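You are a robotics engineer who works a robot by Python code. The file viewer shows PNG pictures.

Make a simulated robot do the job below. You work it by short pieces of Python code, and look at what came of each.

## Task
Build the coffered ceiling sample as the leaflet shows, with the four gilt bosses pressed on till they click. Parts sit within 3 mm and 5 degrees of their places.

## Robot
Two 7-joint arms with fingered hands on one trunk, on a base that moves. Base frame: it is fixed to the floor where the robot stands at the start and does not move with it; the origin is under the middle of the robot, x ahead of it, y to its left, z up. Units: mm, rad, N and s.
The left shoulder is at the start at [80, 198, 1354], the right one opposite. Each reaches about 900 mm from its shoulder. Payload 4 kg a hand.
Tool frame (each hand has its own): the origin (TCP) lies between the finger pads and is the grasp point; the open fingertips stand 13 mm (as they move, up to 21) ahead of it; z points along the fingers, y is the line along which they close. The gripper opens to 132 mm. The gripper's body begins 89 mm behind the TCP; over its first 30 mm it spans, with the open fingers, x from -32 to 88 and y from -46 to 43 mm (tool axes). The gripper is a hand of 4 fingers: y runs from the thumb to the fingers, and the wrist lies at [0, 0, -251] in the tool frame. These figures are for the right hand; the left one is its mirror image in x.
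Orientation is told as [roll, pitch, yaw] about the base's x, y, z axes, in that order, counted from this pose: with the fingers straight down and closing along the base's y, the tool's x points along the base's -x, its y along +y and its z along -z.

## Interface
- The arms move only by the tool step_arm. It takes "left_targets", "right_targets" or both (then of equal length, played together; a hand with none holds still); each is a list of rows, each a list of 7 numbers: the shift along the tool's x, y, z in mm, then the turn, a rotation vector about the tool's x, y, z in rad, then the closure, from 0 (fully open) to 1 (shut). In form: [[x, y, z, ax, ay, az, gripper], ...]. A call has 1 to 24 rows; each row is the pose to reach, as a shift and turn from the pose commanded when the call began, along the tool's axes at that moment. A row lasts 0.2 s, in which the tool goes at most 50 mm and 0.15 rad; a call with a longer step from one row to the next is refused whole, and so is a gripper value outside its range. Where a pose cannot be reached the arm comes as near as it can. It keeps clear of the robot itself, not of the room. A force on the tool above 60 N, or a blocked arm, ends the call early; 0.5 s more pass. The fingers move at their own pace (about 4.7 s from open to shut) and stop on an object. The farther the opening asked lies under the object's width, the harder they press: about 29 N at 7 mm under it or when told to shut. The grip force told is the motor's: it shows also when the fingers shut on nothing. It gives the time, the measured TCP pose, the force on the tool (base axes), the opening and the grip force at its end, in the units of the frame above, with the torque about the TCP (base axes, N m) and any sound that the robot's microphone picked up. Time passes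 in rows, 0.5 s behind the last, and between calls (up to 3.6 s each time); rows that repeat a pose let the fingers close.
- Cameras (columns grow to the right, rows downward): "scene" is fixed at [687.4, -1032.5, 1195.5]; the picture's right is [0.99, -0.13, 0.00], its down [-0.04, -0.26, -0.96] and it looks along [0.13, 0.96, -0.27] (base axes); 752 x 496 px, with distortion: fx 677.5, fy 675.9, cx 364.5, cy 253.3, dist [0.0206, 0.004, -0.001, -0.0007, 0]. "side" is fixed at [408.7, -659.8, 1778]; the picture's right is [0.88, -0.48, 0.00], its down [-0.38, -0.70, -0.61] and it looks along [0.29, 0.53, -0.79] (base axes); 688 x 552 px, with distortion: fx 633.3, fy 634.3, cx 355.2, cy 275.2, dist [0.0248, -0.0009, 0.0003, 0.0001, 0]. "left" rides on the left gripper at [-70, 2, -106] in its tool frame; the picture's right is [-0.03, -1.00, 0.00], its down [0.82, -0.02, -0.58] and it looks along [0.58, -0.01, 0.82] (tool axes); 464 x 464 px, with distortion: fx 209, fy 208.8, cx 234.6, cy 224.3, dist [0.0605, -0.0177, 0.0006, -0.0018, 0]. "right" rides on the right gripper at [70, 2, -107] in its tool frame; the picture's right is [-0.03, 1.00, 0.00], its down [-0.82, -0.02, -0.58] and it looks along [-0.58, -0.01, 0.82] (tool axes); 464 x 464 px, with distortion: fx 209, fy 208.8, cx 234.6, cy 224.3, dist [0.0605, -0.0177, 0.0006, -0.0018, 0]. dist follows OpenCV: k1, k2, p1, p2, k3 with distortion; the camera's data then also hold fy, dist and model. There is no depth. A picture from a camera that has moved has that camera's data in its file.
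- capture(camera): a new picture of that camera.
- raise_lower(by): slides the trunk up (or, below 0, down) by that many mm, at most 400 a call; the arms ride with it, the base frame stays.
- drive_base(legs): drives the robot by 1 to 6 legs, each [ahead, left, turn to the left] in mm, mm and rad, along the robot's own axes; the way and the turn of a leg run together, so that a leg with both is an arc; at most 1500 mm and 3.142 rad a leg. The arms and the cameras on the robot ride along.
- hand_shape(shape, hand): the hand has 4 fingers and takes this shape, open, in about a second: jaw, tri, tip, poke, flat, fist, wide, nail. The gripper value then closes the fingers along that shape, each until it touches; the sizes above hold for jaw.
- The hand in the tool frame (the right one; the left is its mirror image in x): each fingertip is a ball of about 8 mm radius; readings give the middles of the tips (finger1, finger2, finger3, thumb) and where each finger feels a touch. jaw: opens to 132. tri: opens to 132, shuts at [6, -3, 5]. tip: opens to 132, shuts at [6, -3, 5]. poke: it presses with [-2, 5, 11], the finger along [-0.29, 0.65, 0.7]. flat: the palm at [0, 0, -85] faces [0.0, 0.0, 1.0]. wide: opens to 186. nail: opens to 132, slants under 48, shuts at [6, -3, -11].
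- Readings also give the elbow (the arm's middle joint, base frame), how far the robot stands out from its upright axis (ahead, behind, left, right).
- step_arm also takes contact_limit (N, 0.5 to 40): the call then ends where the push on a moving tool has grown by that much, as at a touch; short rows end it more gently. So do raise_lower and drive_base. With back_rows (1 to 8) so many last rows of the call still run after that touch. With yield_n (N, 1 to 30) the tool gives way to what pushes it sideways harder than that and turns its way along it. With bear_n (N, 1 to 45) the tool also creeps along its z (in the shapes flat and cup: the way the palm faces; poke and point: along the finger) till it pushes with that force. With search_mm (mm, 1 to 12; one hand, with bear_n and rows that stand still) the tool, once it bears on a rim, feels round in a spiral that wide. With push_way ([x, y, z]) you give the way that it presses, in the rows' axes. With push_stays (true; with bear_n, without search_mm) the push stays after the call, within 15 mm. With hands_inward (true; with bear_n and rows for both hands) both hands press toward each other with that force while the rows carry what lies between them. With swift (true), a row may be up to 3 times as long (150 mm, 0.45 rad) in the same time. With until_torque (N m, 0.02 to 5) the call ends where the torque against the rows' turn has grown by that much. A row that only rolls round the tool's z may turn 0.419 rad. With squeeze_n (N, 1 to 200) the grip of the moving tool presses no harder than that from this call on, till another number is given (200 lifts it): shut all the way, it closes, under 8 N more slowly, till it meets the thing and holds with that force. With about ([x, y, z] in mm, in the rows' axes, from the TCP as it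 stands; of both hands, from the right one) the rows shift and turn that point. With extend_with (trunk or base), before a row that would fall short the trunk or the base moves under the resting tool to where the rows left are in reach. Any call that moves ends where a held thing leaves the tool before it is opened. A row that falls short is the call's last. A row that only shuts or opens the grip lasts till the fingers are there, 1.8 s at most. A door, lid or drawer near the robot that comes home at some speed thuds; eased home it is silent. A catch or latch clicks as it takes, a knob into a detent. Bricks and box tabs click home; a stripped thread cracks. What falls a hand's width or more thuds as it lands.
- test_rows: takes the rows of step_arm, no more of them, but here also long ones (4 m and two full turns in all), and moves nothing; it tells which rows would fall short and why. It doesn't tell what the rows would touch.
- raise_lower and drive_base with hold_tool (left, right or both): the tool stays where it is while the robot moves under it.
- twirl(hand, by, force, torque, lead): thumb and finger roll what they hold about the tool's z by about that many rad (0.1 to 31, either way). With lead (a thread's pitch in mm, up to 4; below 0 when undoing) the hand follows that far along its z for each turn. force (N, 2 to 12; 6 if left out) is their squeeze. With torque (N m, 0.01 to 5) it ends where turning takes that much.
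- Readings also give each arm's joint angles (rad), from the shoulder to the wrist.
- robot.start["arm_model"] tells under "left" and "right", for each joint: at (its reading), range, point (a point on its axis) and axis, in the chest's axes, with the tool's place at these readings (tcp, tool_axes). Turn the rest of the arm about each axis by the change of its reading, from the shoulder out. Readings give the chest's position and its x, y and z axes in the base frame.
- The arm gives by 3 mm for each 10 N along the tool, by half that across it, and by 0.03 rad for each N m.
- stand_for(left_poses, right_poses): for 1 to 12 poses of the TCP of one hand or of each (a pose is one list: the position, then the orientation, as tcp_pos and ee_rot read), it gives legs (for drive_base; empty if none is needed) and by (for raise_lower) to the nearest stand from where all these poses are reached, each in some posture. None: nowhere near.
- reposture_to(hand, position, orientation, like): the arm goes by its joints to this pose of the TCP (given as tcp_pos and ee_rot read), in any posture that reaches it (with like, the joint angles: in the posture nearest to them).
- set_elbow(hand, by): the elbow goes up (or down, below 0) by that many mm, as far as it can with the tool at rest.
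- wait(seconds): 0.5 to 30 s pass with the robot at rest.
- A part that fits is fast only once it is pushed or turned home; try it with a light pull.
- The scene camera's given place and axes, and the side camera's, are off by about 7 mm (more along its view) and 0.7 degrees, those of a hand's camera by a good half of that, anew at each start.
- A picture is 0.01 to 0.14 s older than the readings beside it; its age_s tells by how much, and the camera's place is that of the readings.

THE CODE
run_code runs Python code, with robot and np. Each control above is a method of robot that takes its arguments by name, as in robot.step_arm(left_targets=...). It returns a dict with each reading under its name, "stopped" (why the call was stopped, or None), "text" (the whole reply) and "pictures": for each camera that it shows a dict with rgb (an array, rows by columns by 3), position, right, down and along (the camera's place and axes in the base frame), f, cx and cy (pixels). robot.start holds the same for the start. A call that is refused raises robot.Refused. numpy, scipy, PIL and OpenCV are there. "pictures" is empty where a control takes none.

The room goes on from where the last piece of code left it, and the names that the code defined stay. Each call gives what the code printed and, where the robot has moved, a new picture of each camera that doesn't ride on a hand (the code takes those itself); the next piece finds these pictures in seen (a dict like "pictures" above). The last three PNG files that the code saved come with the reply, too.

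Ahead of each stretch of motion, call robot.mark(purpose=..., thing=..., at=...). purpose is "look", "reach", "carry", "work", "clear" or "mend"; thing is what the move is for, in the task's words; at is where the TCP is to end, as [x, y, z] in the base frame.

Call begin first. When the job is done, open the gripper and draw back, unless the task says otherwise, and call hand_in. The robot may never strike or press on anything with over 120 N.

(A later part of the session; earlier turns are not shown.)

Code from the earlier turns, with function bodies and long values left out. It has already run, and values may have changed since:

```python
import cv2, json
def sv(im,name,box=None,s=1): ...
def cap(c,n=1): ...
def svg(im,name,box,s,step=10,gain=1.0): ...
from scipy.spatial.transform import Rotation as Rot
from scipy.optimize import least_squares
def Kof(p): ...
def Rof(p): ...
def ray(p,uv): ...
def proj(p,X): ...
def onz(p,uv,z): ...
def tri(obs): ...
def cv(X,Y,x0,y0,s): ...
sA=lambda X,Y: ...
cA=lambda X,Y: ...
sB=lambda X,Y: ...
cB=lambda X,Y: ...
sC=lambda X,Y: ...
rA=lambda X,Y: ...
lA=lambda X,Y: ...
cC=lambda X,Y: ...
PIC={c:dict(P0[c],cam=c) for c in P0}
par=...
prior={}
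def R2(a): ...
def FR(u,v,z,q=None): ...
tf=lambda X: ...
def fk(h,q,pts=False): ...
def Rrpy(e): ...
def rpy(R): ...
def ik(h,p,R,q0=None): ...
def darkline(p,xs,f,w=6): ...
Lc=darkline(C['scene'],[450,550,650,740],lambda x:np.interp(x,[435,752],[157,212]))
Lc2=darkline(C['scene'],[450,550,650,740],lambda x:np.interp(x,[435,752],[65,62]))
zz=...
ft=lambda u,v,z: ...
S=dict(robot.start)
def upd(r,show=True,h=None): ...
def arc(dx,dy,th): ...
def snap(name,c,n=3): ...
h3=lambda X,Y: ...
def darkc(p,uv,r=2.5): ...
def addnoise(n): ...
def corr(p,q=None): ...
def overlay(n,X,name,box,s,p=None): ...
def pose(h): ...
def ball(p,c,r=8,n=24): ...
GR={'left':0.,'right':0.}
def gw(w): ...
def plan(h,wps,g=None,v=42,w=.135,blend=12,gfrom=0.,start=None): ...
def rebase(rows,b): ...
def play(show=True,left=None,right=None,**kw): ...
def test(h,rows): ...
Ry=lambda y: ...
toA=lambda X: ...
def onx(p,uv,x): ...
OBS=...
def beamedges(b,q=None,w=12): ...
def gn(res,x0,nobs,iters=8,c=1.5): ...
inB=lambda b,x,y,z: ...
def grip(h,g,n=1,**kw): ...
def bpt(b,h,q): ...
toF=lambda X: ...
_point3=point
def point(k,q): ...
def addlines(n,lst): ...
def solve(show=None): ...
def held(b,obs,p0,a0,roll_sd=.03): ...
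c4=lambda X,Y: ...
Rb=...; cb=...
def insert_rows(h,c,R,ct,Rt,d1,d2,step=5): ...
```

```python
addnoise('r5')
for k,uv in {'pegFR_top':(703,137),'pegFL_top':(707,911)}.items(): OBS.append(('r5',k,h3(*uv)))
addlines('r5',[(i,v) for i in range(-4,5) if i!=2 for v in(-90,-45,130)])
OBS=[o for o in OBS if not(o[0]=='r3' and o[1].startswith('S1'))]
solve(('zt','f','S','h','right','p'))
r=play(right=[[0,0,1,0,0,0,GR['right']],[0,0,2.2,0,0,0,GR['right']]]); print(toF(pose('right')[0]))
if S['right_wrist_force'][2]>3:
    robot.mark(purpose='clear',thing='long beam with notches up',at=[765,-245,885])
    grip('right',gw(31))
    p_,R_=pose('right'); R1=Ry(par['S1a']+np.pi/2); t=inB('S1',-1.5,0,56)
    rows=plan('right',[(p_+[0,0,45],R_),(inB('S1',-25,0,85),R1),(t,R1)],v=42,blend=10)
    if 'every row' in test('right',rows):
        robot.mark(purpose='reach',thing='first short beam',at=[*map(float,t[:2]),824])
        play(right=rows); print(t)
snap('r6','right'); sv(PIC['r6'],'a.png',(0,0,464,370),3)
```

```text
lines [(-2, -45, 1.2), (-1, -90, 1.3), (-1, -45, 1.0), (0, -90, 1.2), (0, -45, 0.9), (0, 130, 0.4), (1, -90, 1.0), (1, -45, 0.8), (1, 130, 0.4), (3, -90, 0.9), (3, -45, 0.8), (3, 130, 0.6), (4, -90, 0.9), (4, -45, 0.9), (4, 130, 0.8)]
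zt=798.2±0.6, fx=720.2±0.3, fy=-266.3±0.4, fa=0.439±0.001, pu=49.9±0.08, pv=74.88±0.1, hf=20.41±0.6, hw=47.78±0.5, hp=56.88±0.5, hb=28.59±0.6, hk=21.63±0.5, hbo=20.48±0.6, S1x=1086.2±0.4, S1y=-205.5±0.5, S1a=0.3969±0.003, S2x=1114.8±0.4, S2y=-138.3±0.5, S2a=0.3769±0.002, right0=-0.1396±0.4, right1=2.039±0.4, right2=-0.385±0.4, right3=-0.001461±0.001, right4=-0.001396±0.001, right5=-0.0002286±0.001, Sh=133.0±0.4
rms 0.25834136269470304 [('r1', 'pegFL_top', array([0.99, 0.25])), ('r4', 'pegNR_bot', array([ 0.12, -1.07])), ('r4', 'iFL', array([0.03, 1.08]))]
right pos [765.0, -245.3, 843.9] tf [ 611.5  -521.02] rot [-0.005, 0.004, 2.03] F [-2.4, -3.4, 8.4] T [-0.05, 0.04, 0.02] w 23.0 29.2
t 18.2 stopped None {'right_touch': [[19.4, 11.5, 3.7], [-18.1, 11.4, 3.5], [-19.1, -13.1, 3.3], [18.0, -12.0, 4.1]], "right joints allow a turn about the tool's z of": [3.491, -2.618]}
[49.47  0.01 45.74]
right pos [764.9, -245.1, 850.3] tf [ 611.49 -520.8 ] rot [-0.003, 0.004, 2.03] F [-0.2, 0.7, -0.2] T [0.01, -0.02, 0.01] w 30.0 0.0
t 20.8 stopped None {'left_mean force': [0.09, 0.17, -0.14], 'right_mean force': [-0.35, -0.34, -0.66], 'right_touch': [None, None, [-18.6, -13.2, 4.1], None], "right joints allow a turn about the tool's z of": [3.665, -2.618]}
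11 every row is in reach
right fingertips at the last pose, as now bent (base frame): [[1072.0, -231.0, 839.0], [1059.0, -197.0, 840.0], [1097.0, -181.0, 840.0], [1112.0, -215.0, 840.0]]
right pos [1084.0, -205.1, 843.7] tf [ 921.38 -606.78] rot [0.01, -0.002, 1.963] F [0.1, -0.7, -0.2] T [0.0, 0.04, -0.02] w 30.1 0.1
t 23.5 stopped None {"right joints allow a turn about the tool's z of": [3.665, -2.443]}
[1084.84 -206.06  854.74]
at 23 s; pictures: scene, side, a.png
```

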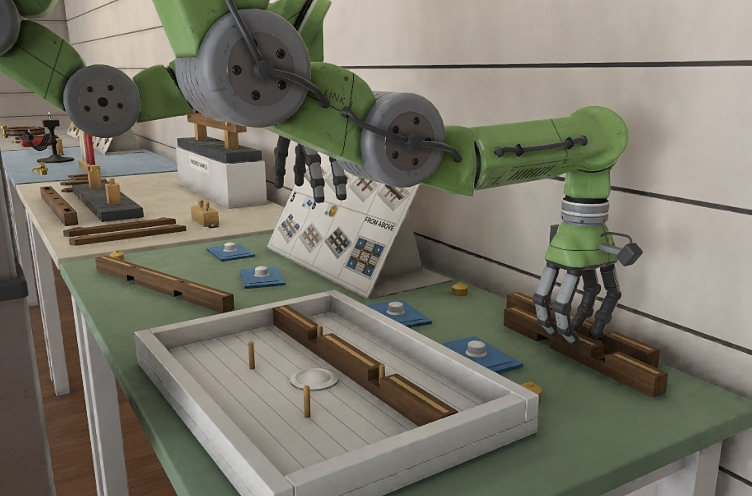

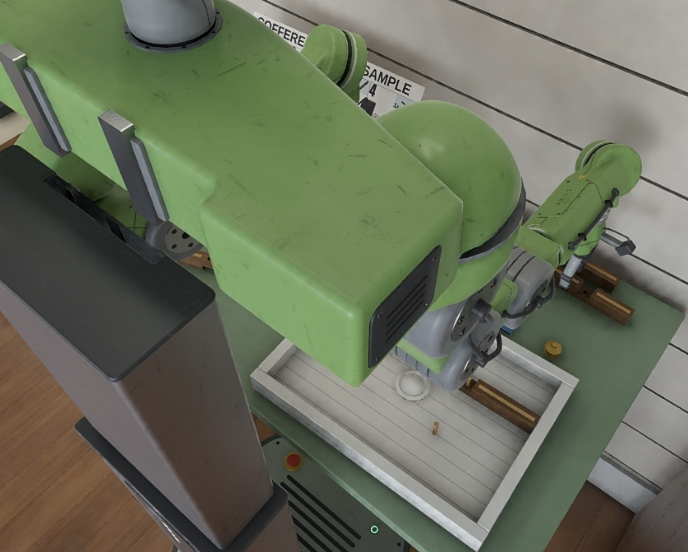

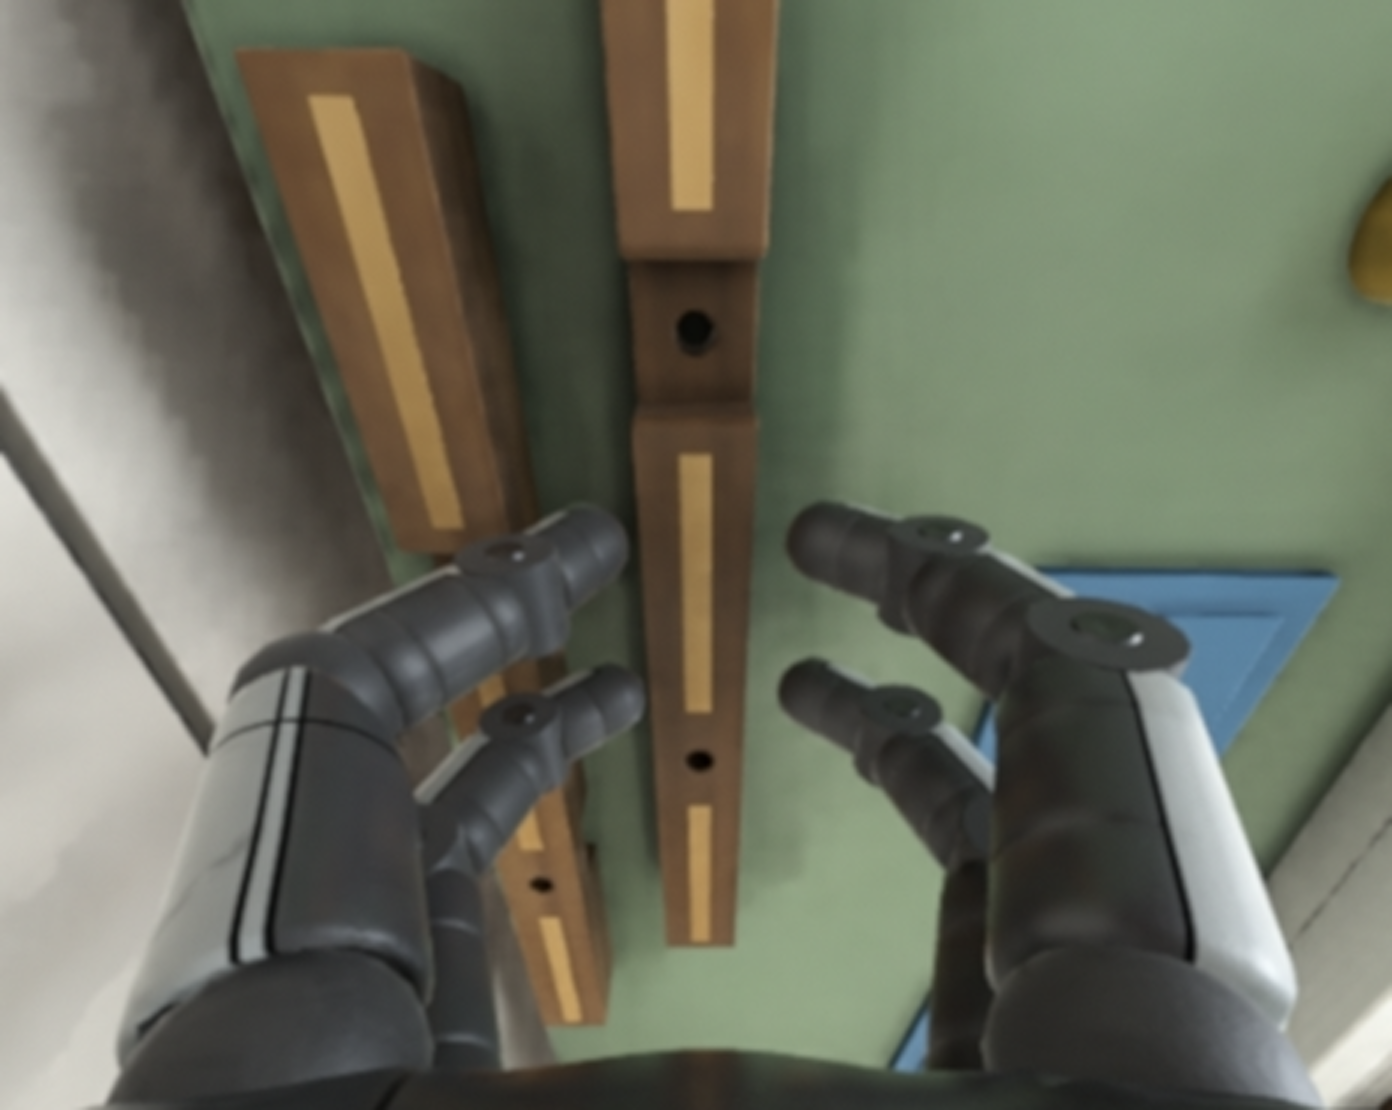

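```python
def flat(b,n,obs):
    p=corr(PIC[n])
    def res(x): return np.r_[np.concatenate([(proj(p,np.array([x[0],x[1],par['zt']+x[3]])+R2(x[2])@bpt(b,k,par))-h3(*uv))/.3 for k,uv in obs.items()]),x[3]/.5]
    s=least_squares(res,[par[b+'x'],par[b+'y'],par[b+'a'],0]); print(b,s.x[:2],round(s.x[2],4),s.x[3],'was',[round(par[b+k],3) for k in'xya'],s.fun); return s.x
s1=flat('S1','r6',{'o2':(692,210),'h2':(695,333),'i2':(696,455),'i1':(699,713),'h1':(700,761),'o1':(700,806),'e1':(701,941)})
s2=flat('S2','r6',{'e2':(330,96),'o2':(449,528),'i1':(531,850),'h1':(541,885),'o1':(550,917),'e1':(573,1020)})
snap('c6','scene')
def placed_edges(b,u,v,rot):
    c=FR(u,v,0); return beamedges(b,dict(par,**{b+'x':c[0],b+'y':c[1],b+'a':par['fa']+rot,'zt':par['zt']+par['hf'],'hb':28}))
overlay('c6',placed_edges('A',50,0,0),'a.png',(250,285,480,435),6)
print(pose('right')[0]-[s1[0],s1[1],0])
for v in(75,-75): test('right',plan('right',[(pose('right')[0]+[0,0,50],pose('right')[1]),(FR(0,v,92),Ry(par['fa'])),(FR(0,v,45),Ry(par['fa']))]))
```

```text
S1 [1086.8  -206.23] 0.3706 0.39210236914540453 was [np.float64(1086.219), np.float64(-205.476), np.float64(0.397)] [ 0.43 -0.57 -0.26  0.8  -0.19  0.44 -0.   -0.83 -0.5   0.37  0.03  0.13  0.44 -0.72  0.78]
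S2 [1115.1 -139.3] 0.3767 0.17874618888691965 was [np.float64(1114.836), np.float64(-138.279), np.float64(0.377)] [ 0.04  0.07 -0.14  0.08  1.03 -0.94 -0.09 -0.5  -1.36  0.88  0.51  0.3   0.36]
[ -2.8    1.13 843.7 ]
16 every row is in reach
right fingertips at the last pose, as now bent (base frame): [[663.0, -188.0, 835.0], [696.0, -172.0, 835.0], [715.0, -214.0, 835.0], [682.0, -230.0, 835.0]]
16 every row is in reach
right fingertips at the last pose, as now bent (base frame): [[727.0, -323.0, 835.0], [760.0, -308.0, 836.0], [780.0, -350.0, 836.0], [746.0, -365.0, 835.0]]
at 23 s; pictures: scene, side, a.png
```

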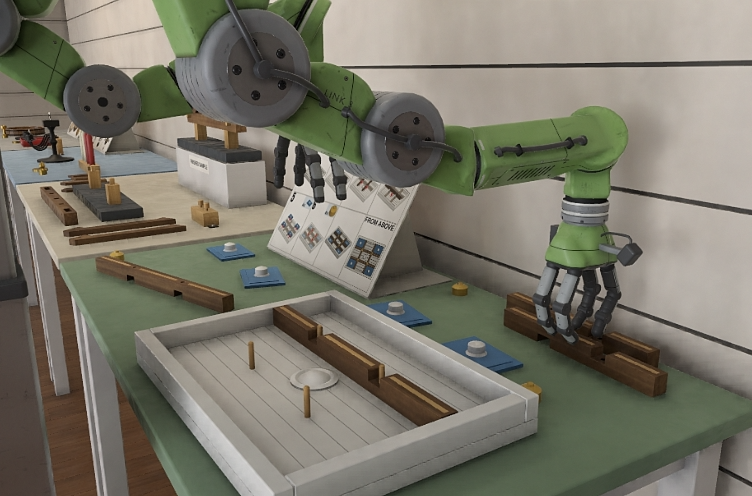

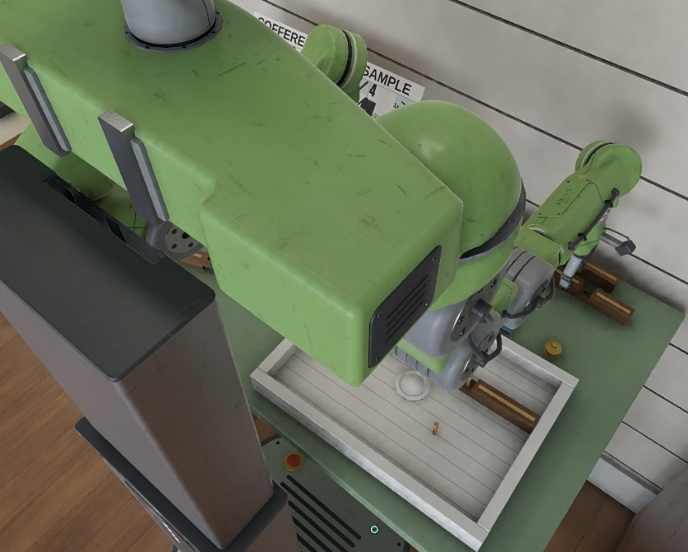

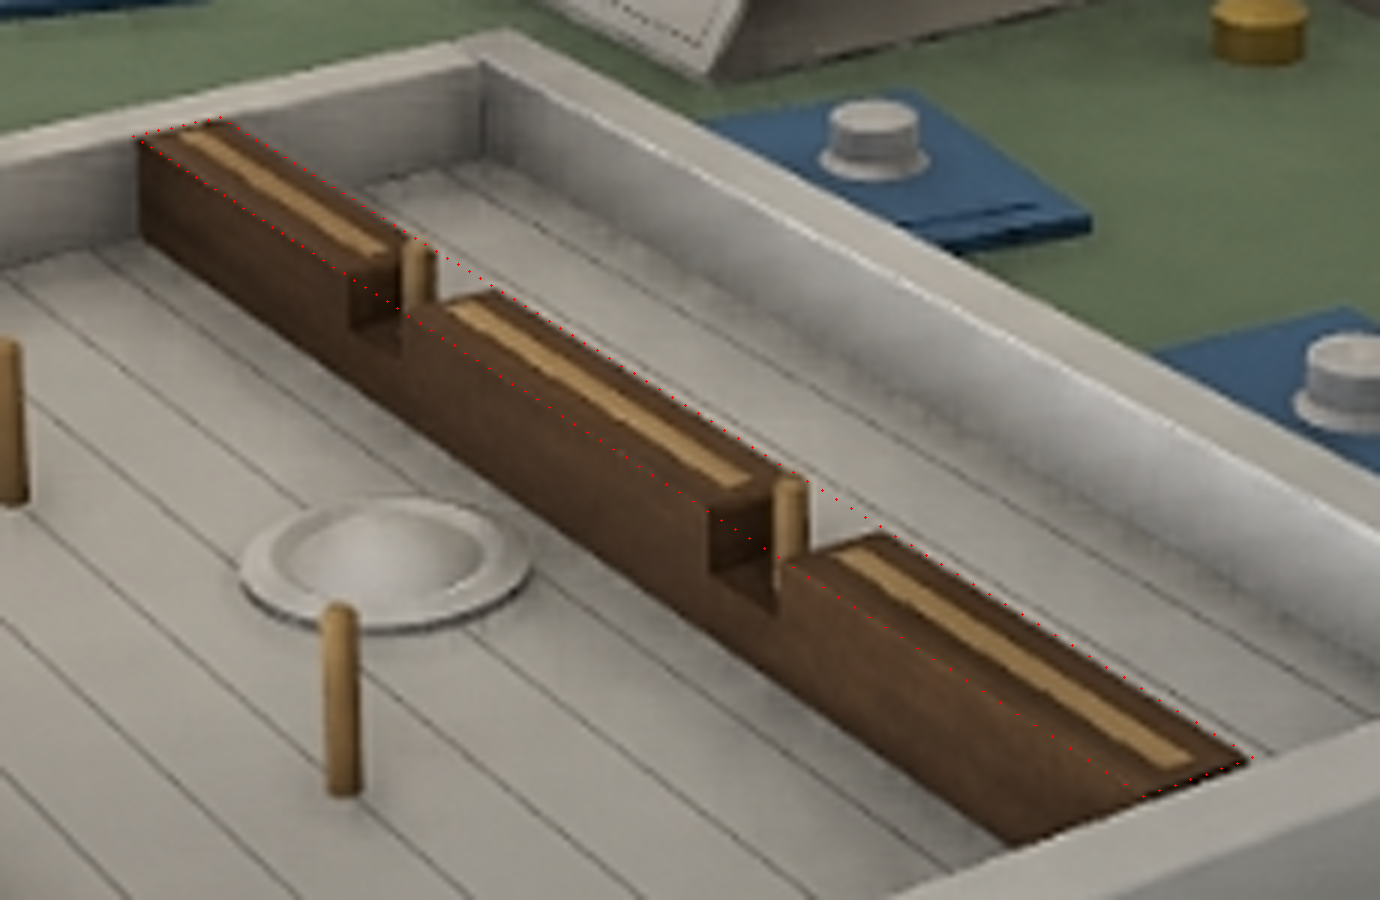

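```python
at=lambda s,x,y,z:np.array([s[0],s[1],798.6])+R2(s[2])@np.array([x,y,z],float)
R1=Ry(s1[2]+np.pi/2+.008)
r=play(right=plan('right',[(at(s1,-2,0,36),R1),(at(s1,-2.3,0,26.5),R1)],v=8,blend=1),contact_limit=5)
if not r['stopped']:
    r=grip('right',gw(14),1)
    if 19<S['right_gripper_width']<26:
        tgt=FR(0,-75,0); tgt[2]=890; Rf=Ry(par['fa']+.015); p_,R_=pose('right')
        rows=plan('right',[(np.r_[p_[:2]+[-3,-1],862],R_),(np.r_[p_[:2]+[-65,-28],902],R_),(tgt+[20,10,12],Ry(par['fa']+.1)),(tgt,Rf)],v=38,blend=10)
        if 'every row' in test('right',rows):
            robot.mark(purpose='carry',thing='first short beam',at=[*map(float,tgt[:2]),845])
            r=play(right=rows); print(tgt,S['right_joint angles'])
snap('r7','right'); sv(PIC['r7'],'a.png',(0,0,464,370),3)
snap('c7','scene'); sv(PIC['c7'],'b.png',(220,280,490,440),5)
```

```text
right pos [1086.3, -207.0, 825.8] tf [ 922.77 -609.42] rot [0.001, 0.003, 1.955] F [-0.5, 0.3, 1.9] T [0.02, -0.05, 0.01] w 30.1 0.1
t 24.6 stopped None {'right_touch': [None, None, [-18.3, -41.1, -1.8], None], "right joints allow a turn about the tool's z of": [3.665, -2.443]}
right pos [1086.4, -207.0, 825.7] tf [ 922.86 -609.46] rot [0.001, 0.003, 1.955] F [0.5, 0.0, -0.2] T [-0.01, 0.02, 0.0] w 20.0 26.0
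t 26.6 stopped None {'left_mean force': [-0.19, -0.1, -0.01], 'right_mean force': [0.17, 0.02, 0.45], 'right_touch': [[18.7, 12.9, 3.7], [-18.3, 12.5, 4.4], [-19.4, -12.3, 3.6], [19.2, -10.7, 4.6]], "right joints allow a turn about the tool's z of": [3.665, -2.443]}
17 every row is in reach
right fingertips at the last pose, as now bent (base frame): [[727.0, -327.0, 882.0], [760.0, -313.0, 882.0], [774.0, -342.0, 883.0], [741.0, -358.0, 882.0]]
right pos [751.6, -333.8, 886.6] tf [ 565.05 -597.53] rot [0.0, -0.009, 0.453] F [0.2, -0.2, -0.5] T [0.01, -0.01, 0.01] w 20.0 25.4
t 31.1 stopped None {'right_touch': [[19.7, 13.5, 3.5], [-18.0, 12.0, 4.5], [-19.4, -12.9, 3.8], [19.8, -10.8, 3.7]], "right joints allow a turn about the tool's z of": [2.443, -3.665]}
[ 752.1  -334.22  890.  ] [-0.017, -0.951, 0.686, 2.135, 2.257, 2.365, 0.644]
at 31 s; pictures: scene, side, a.png, b.png
```

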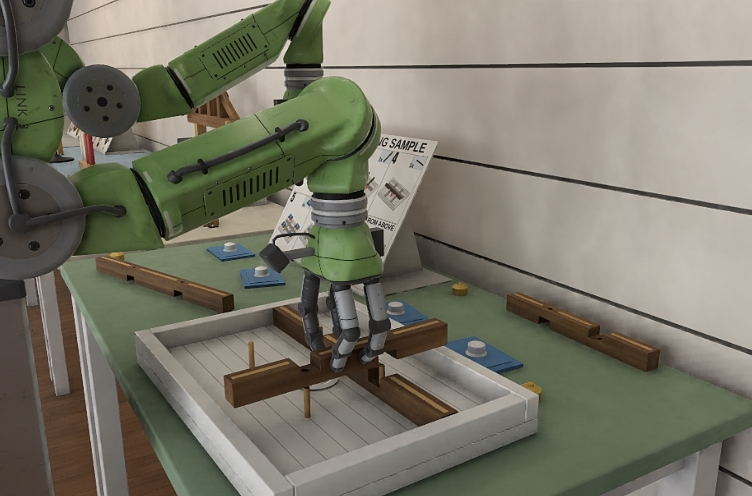

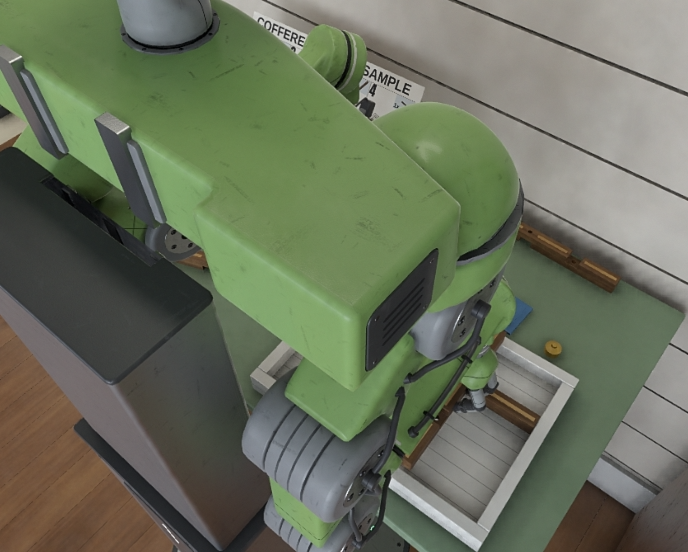

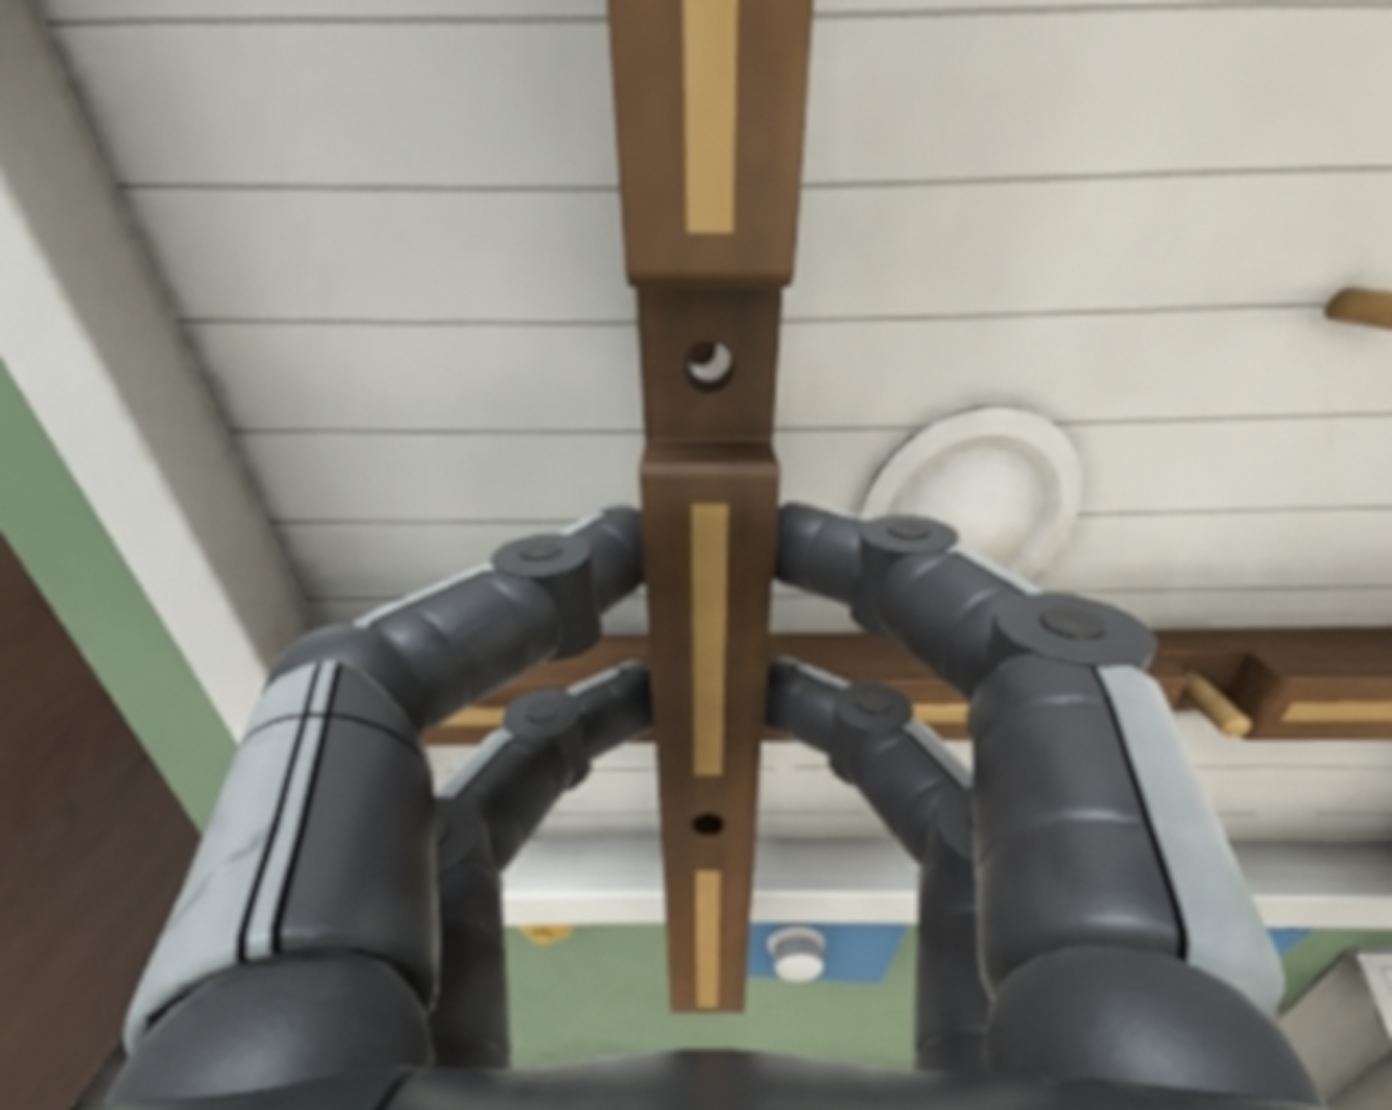

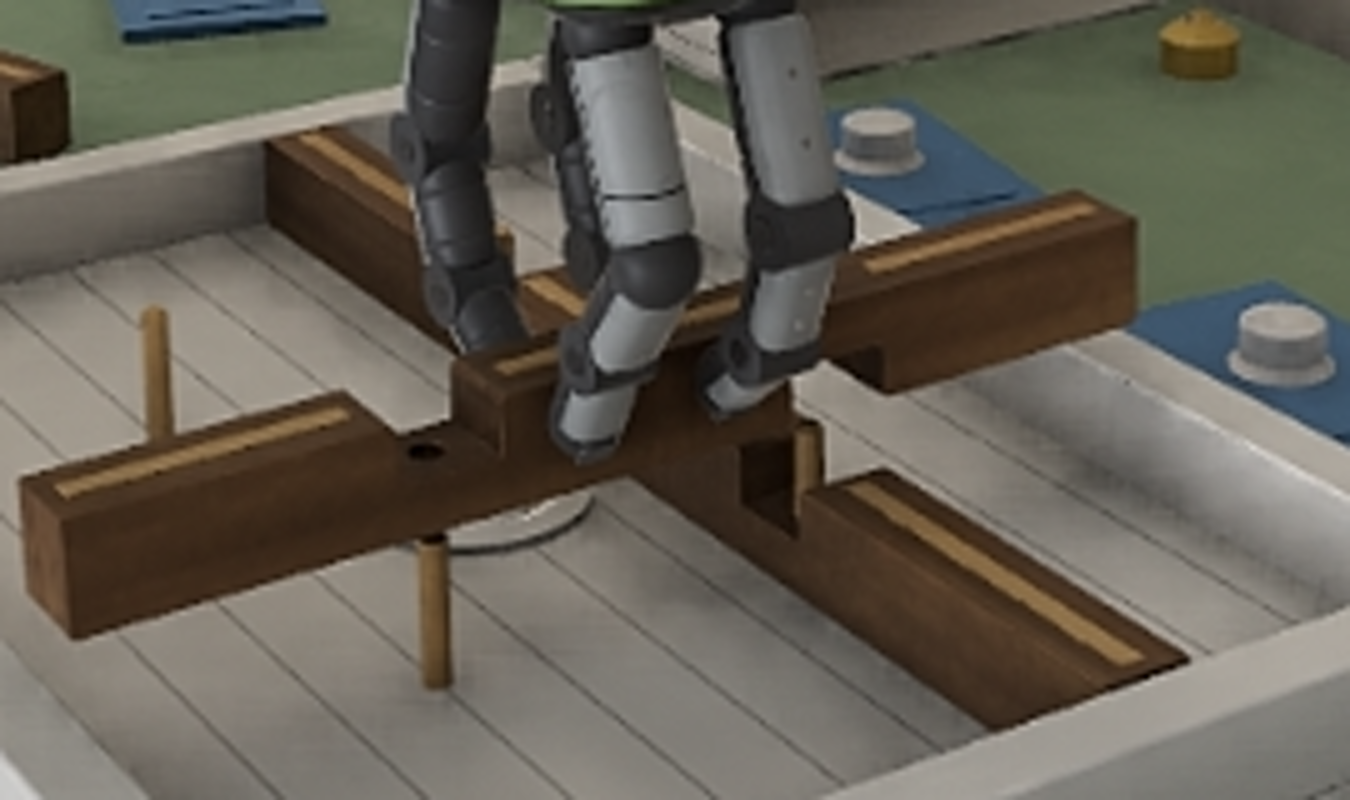

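```python
addnoise('r7')
for k,uv in {'pegFL_top':(1238,724),'pegNL_bot':(1341,305),'knob4':(798,965)}.items(): OBS.append(('r7',k,h3(*uv)))
addlines('r7',[(i,v) for i in (-4,-3,-2,-1) for v in(-180,-110,-40,50)]+[(0,80)])
solve(('zt','f','h','right','p','n_r7'))
c7=lambda X,Y:cv(X,Y,220,280,5)
aS=par['fa']-np.pi/2
cb,Rb=held('S1',[('r7','o2',h3(710,233)),('r7','h2',h3(710,366)),('r7','i2',h3(709.5,504)),('r7','i1',h3(708.5,775)),('r7','h1',h3(708,824)),('r7','o1',h3(708,870)),('r7','e1',h3(707.5,1007)),('c7','e2',c7(60,492)),('c7','o2',c7(350,411)),('c7','h2',c7(425,452)),('c7','o1',c7(866,268)),('c7','e1',c7(1096,206)),('c7',[12,-137,0],c7(73,640)),('c7',[12,137,0],c7(1138,315)),('c7',[12,-137,28],c7(64,518)),('c7',[12,137,28],c7(1138,218))],FR(0,-75,62),aS)
print('tcp',toF(pose('right')[0]), 'peg top pred',(proj(corr(PIC['r7']),point('pegNR_top',par))+.5)*3-.5)
```

```text
lines [(-3, -180, 1.0), (-3, -110, 0.9), (-3, -40, 1.0), (-3, 50, 1.0), (-2, -180, 0.7), (-2, -110, 0.8), (-2, -40, 0.5), (-2, 50, 0.5), (-1, -180, 0.4), (-1, -110, 0.5), (-1, -40, 0.5), (-1, 50, 0.5), (0, 80, 0.4)]
zt=798.2±0.6, fx=720.4±0.2, fy=-266.1±0.3, fa=0.4394±0.0009, pu=49.83±0.08, pv=74.88±0.1, hf=20.42±0.6, hw=47.71±0.5, hp=56.75±0.5, hb=28.59±0.5, hk=21.47±0.5, hbo=20.44±0.6, right0=-0.3901±0.3, right1=2.064±0.4, right2=-0.3616±0.4, right3=-0.001947±0.001, right4=-0.0007987±0.001, right5=-0.000352±0.001, n_r70=-0.2203±0.3, n_r71=-0.01793±0.3, n_r72=-0.4958±0.3, n_r73=-0.0006222±0.001, n_r74=5.439e-05±0.001, n_r75=0.000151±0.0009
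rms 0.2622791994273247 [('r1', 'pegFL_top', array([1.08, 0.27])), ('r4', 'pegNR_bot', array([ 0.12, -1.12])), ('r4', 'iFL', array([0.02, 1.08])), ('r7', 'pegFL_top', array([-0.16,  1.45]))]
resid [ 0.26 -1.02 -0.28  1.81 -0.01 -0.22 -0.08 -0.63  0.22  0.96 -0.03  0.83 -0.26 -0.86 -0.06 -0.26 -0.89  0.04  0.31 -0.3   0.4  -0.37 -1.   -0.35
  0.21  1.37 -0.8   2.08 -0.13  0.79 -0.58  0.16  0.15]
centre in frame [  0.2  -73.88  62.56] pitch,roll,yaw (mrad) [ 17.78   4.43 -12.2 ] holes [ 50.02 -74.49  63.45] [-49.62 -73.27  61.68]
tcp [ -0.58 -74.53  88.37] peg top pred [701.33 348.5 ]
at 31 s; pictures: none, as the robot has not moved
```

```python
CMD={h:pose(h) for h in GR}
_play=play
def play(show=True,left=None,right=None,**kw):
    r=_play(show,left,right,**kw)
    for h,x in(('left',left),('right',right)):
        if x:
            p,R=CMD[h]; CMD[h]=(p+R@np.array(x[-1][:3]),R@Rot.from_rotvec(x[-1][3:6]).as_matrix())
            if r['stopped'] or 'bear_n' in kw or 'yield_n' in kw: CMD[h]=pose(h)
            if show: print('   meas-cmd',pose(h)[0]-CMD[h][0],Rot.from_matrix(pose(h)[1]@CMD[h][1].T).as_rotvec()*1e3)
    return r
def sync(h): CMD[h]=pose(h)
r=play(right=insert_rows('right',cb,Rb,FR(0,-74.9,0),R2(aS),2,45),contact_limit=9)
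print(toF(pose('right')[0]))
snap('r8','right'); sv(PIC['r8'],'a.png',(0,0,464,370),3)
snap('c8','scene'); overlay('c8',placed_edges('S1',0,-75,-np.pi/2),'b.png',(220,300,490,460),5)
```

```text
right pos [751.2, -335.4, 844.0] tf [ 564.07 -598.85] rot [-0.002, 0.008, 0.465] F [0.8, -1.1, 4.0] T [0.0, 0.02, 0.0] w 20.1 26.0
t 33.9 stopped None {'right_touch': [[19.0, 11.4, 4.4], [-18.5, 10.9, 4.7], [-18.2, -12.8, 4.0], [19.1, -11.8, 3.7]], "right joints allow a turn about the tool's z of": [2.269, -3.84]}
   meas-cmd [-1.03 -0.89  2.39] [ 2.25  0.16 -0.21]
[ -1.62 -75.81  45.77]
at 34 s; pictures: scene, side, a.png, b.png
```

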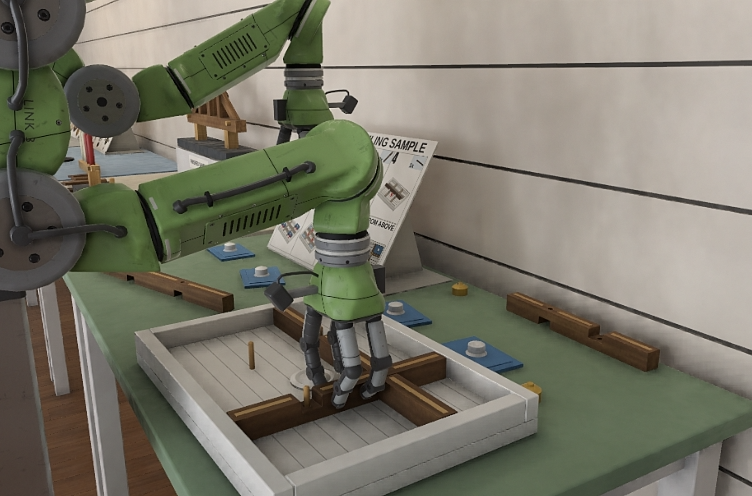

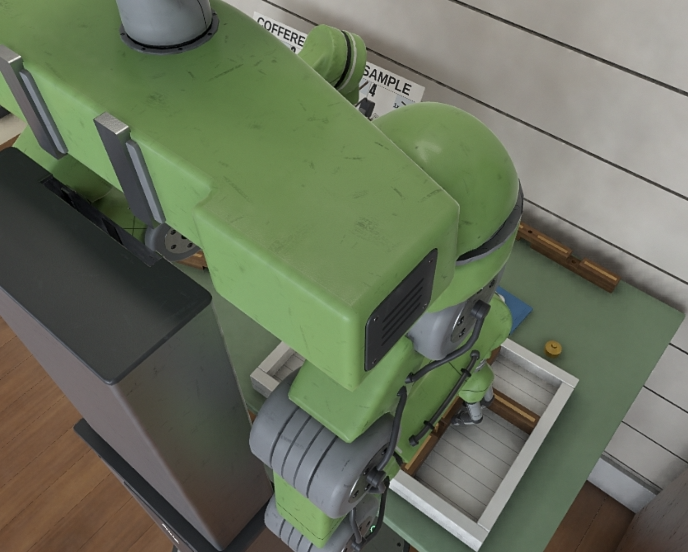

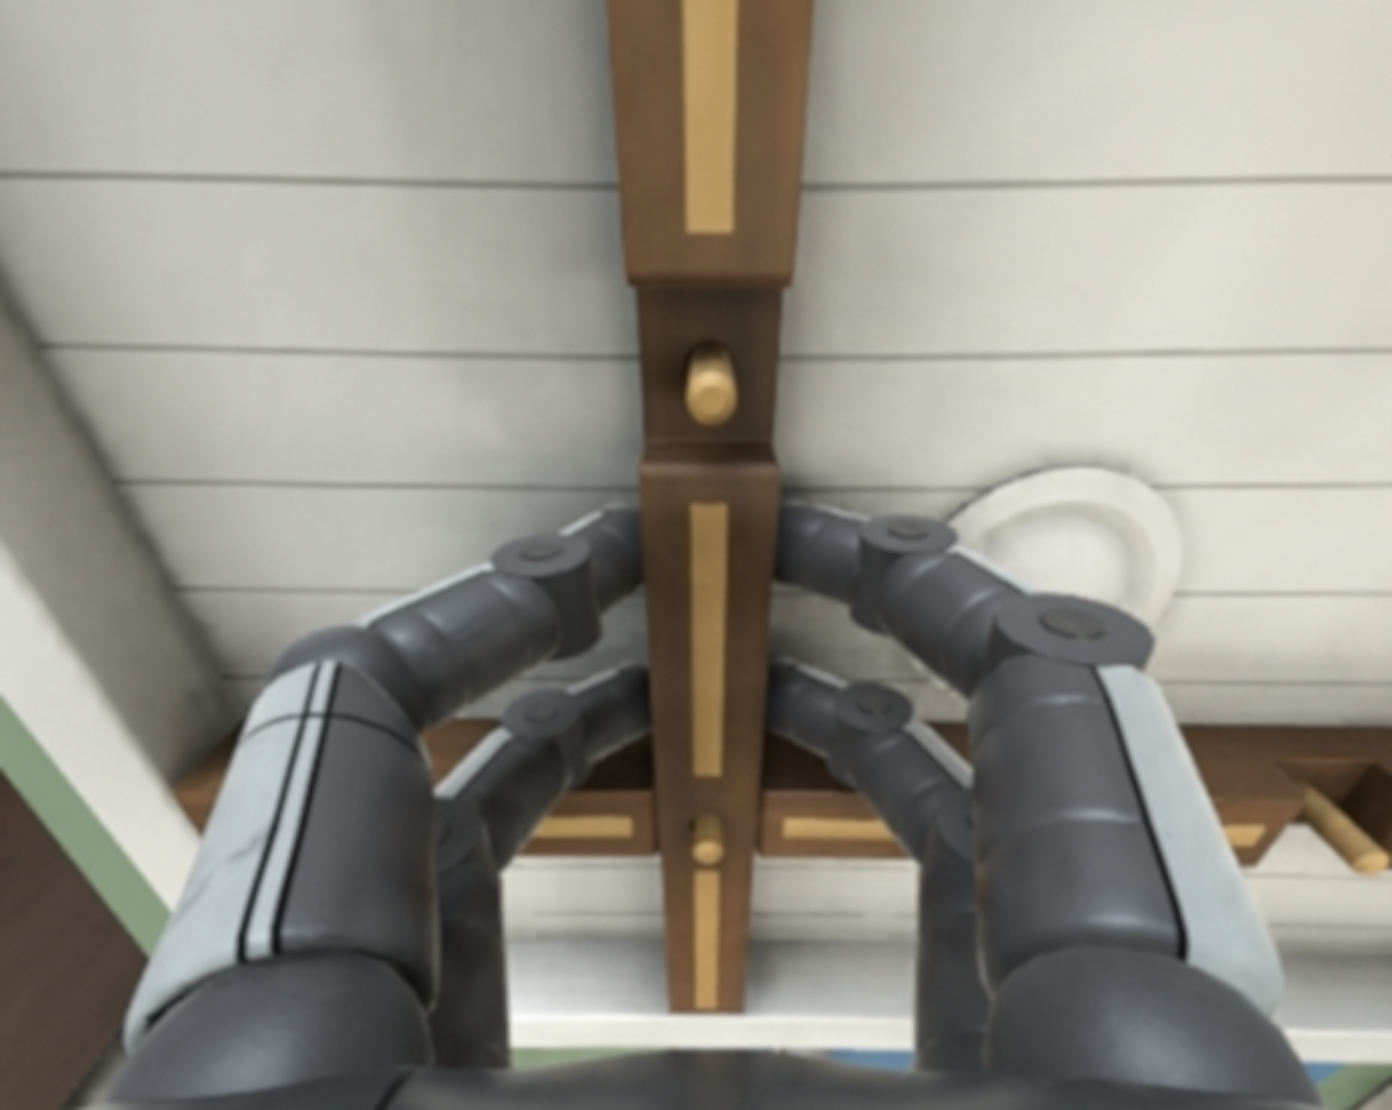

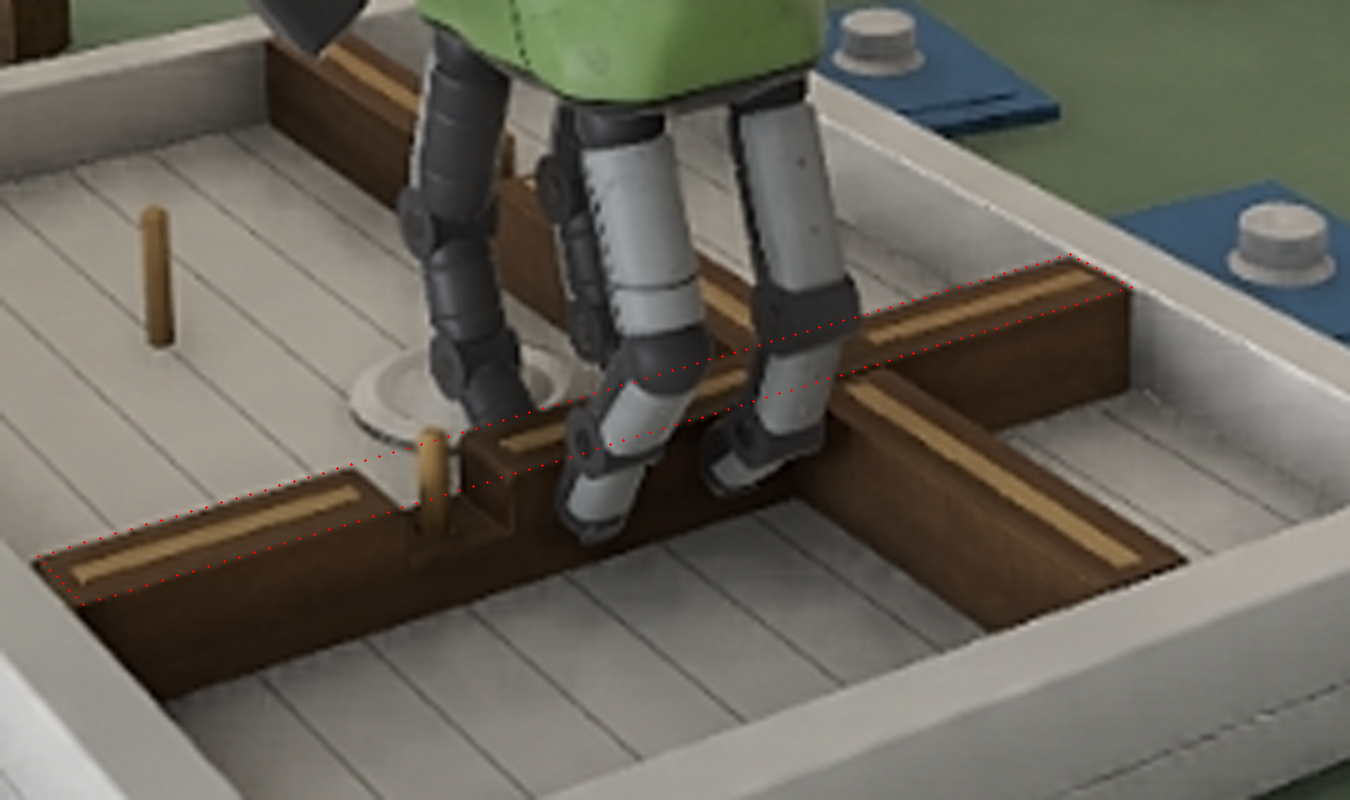

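```python
for n,L in (('r1',[((1226,653),28),((1162,541),27),((1318,680),28),((255,560),27)]),('r2',[((1105,630),28),((938,534),27),((1187,640),28)]),('r7',[((1072,624),28),((908,532),27),((1155,635),28)])):
    print(n,[onx(corr(PIC[n]),h3(*uv),x)[1:] for uv,x in L])
Cs,Cc=corr(PIC['side']),corr(PIC['scene'])
Ls=darkline(Cs,[450,560,680],lambda x:np.interp(x,[450,560,680],[88,139,195]));Ls2=darkline(Cs,[560,680],lambda x:np.interp(x,[560,680],[43,92]))
for uw in(1024,1028,1032): print(uw,zz(Cs,Ls),zz(Cc,Lc),zz(Cs,Ls2),zz(Cc,Lc2))
print(tf([s2[0],s2[1],0]))
par2=dict(par,S2x=s2[0],S2y=s2[1],S2a=s2[2])
overlay('c8',beamedges('S2',par2),'b.png',(490,280,680,385),7)
```

```text
r1 [array([ 59.15, -48.64]), array([ 71.19, -16.14]), array([ 64.8 , -53.99]), array([-70.89, -15.39])]
r2 [array([ 46.85, -44.12]), array([ 37.12, -12.66]), array([ 54.48, -46.6 ])]
r7 [array([ 45.83, -40.1 ]), array([34.42, -7.92]), array([ 53.94, -43.04])]
1024 [1021.74 1021.7  1020.96] [1019.57 1019.38 1019.21 1018.87] [1191.79 1191.44] [1189.16 1189.29 1189.12 1189.32]
1028 [1018.38 1018.34 1017.61] [1018.69 1018.5  1018.33 1017.99] [1189.19 1188.84] [1189.14 1189.26 1189.1  1189.3 ]
1032 [1015.03 1014.99 1014.25] [1017.81 1017.62 1017.45 1017.1 ] [1186.59 1186.24] [1189.12 1189.24 1189.08 1189.28]
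[ 975.42 -558.04    0.  ]
at 34 s; pictures: b.png
```

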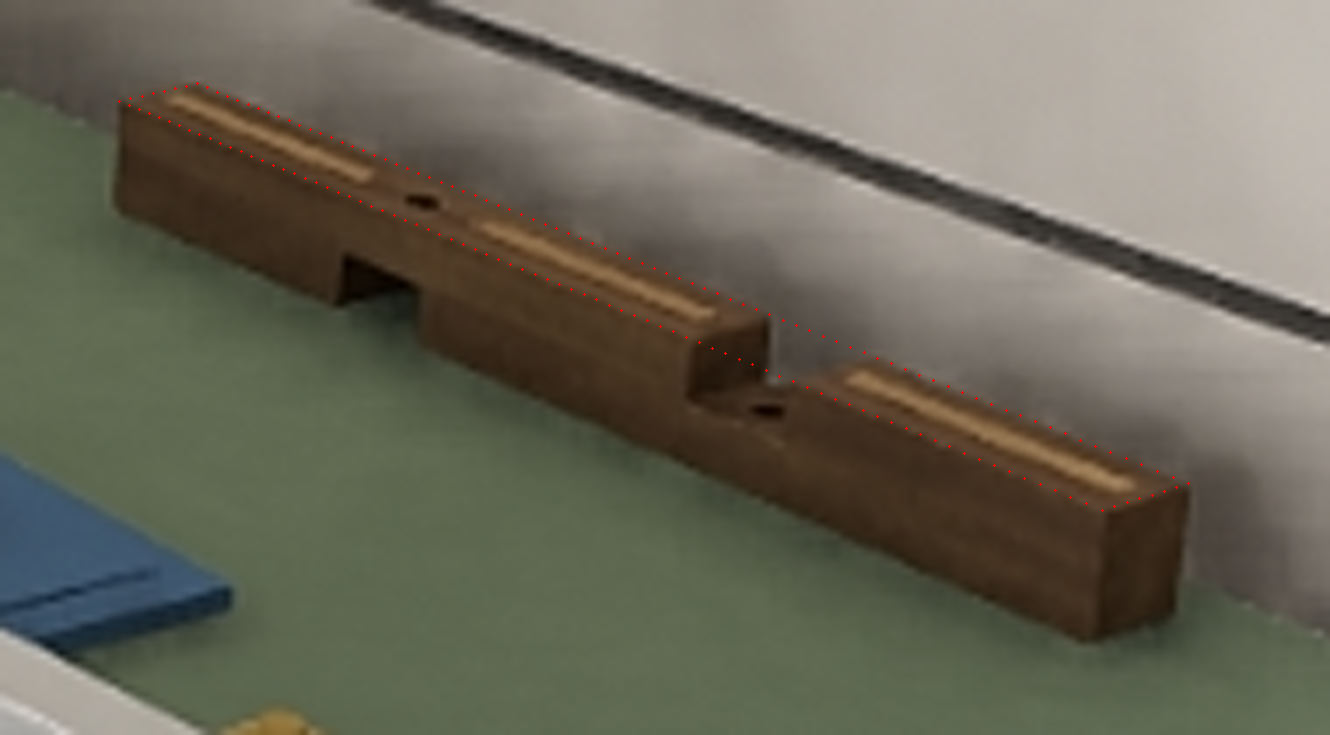

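```python
def release_and(h,wopen,wps,g=None,**kw):
    GR0=GR[h]; GR[h]=wopen
    rows=[[0,0,-1.5,0,0,0,GR0]][:0]+[[0,0,0,0,0,0,wopen]]+plan(h,wps,g=g,start=CMD[h],**kw); GR[h]=GR0
    return rows
p_,R_=CMD['right']; R1=Ry(s2[2]+np.pi/2+.012); t=at(s2,-21,0,56)
rows=release_and('right',gw(32),[(p_+[0,0,48],R_),(at(s2,-50,0,88),R1),(t,R1)],g=gw(72),gfrom=20,v=42,blend=10)
if 'every row' in test('right',rows+[rows[-1][:2]+[rows[-1][2]+37]+rows[-1][3:]]):
    robot.mark(purpose='reach',thing='second short beam',at=[*map(float,t[:2]),818])
    play(right=rows); print(t,S['right_fingertips'],S['right_joint angles'])
snap('r9','right'); sv(PIC['r9'],'a.png',(0,0,464,370),3)
```

```text
18 every row is in reach
right fingertips at the last pose, as now bent (base frame): [[1085.0, -172.0, 813.0], [1073.0, -138.0, 812.0], [1103.0, -125.0, 813.0], [1116.0, -160.0, 813.0]]
right pos [1093.8, -148.8, 853.2] tf [ 952.11 -558.6 ] rot [0.001, 0.002, 1.964] F [-0.4, 0.1, -0.5] T [-0.01, 0.0, 0.0] w 71.4 0.1
t 40.0 stopped None {"right joints allow a turn about the tool's z of": [3.491, -2.443]}
   meas-cmd [-1.77 -1.78 -1.4 ] [-2.23  0.16  4.53]
[1095.57 -147.02  854.6 ] [[17.9, 44.2, 4.9], [-17.8, 43.6, 4.8], [-18.4, -43.4, 5.6], [19.1, -44.0, 5.2]] [-0.079, 0.522, 0.419, 0.648, 2.512, 1.936, -0.546]
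at 40 s; pictures: scene, side, a.png
```

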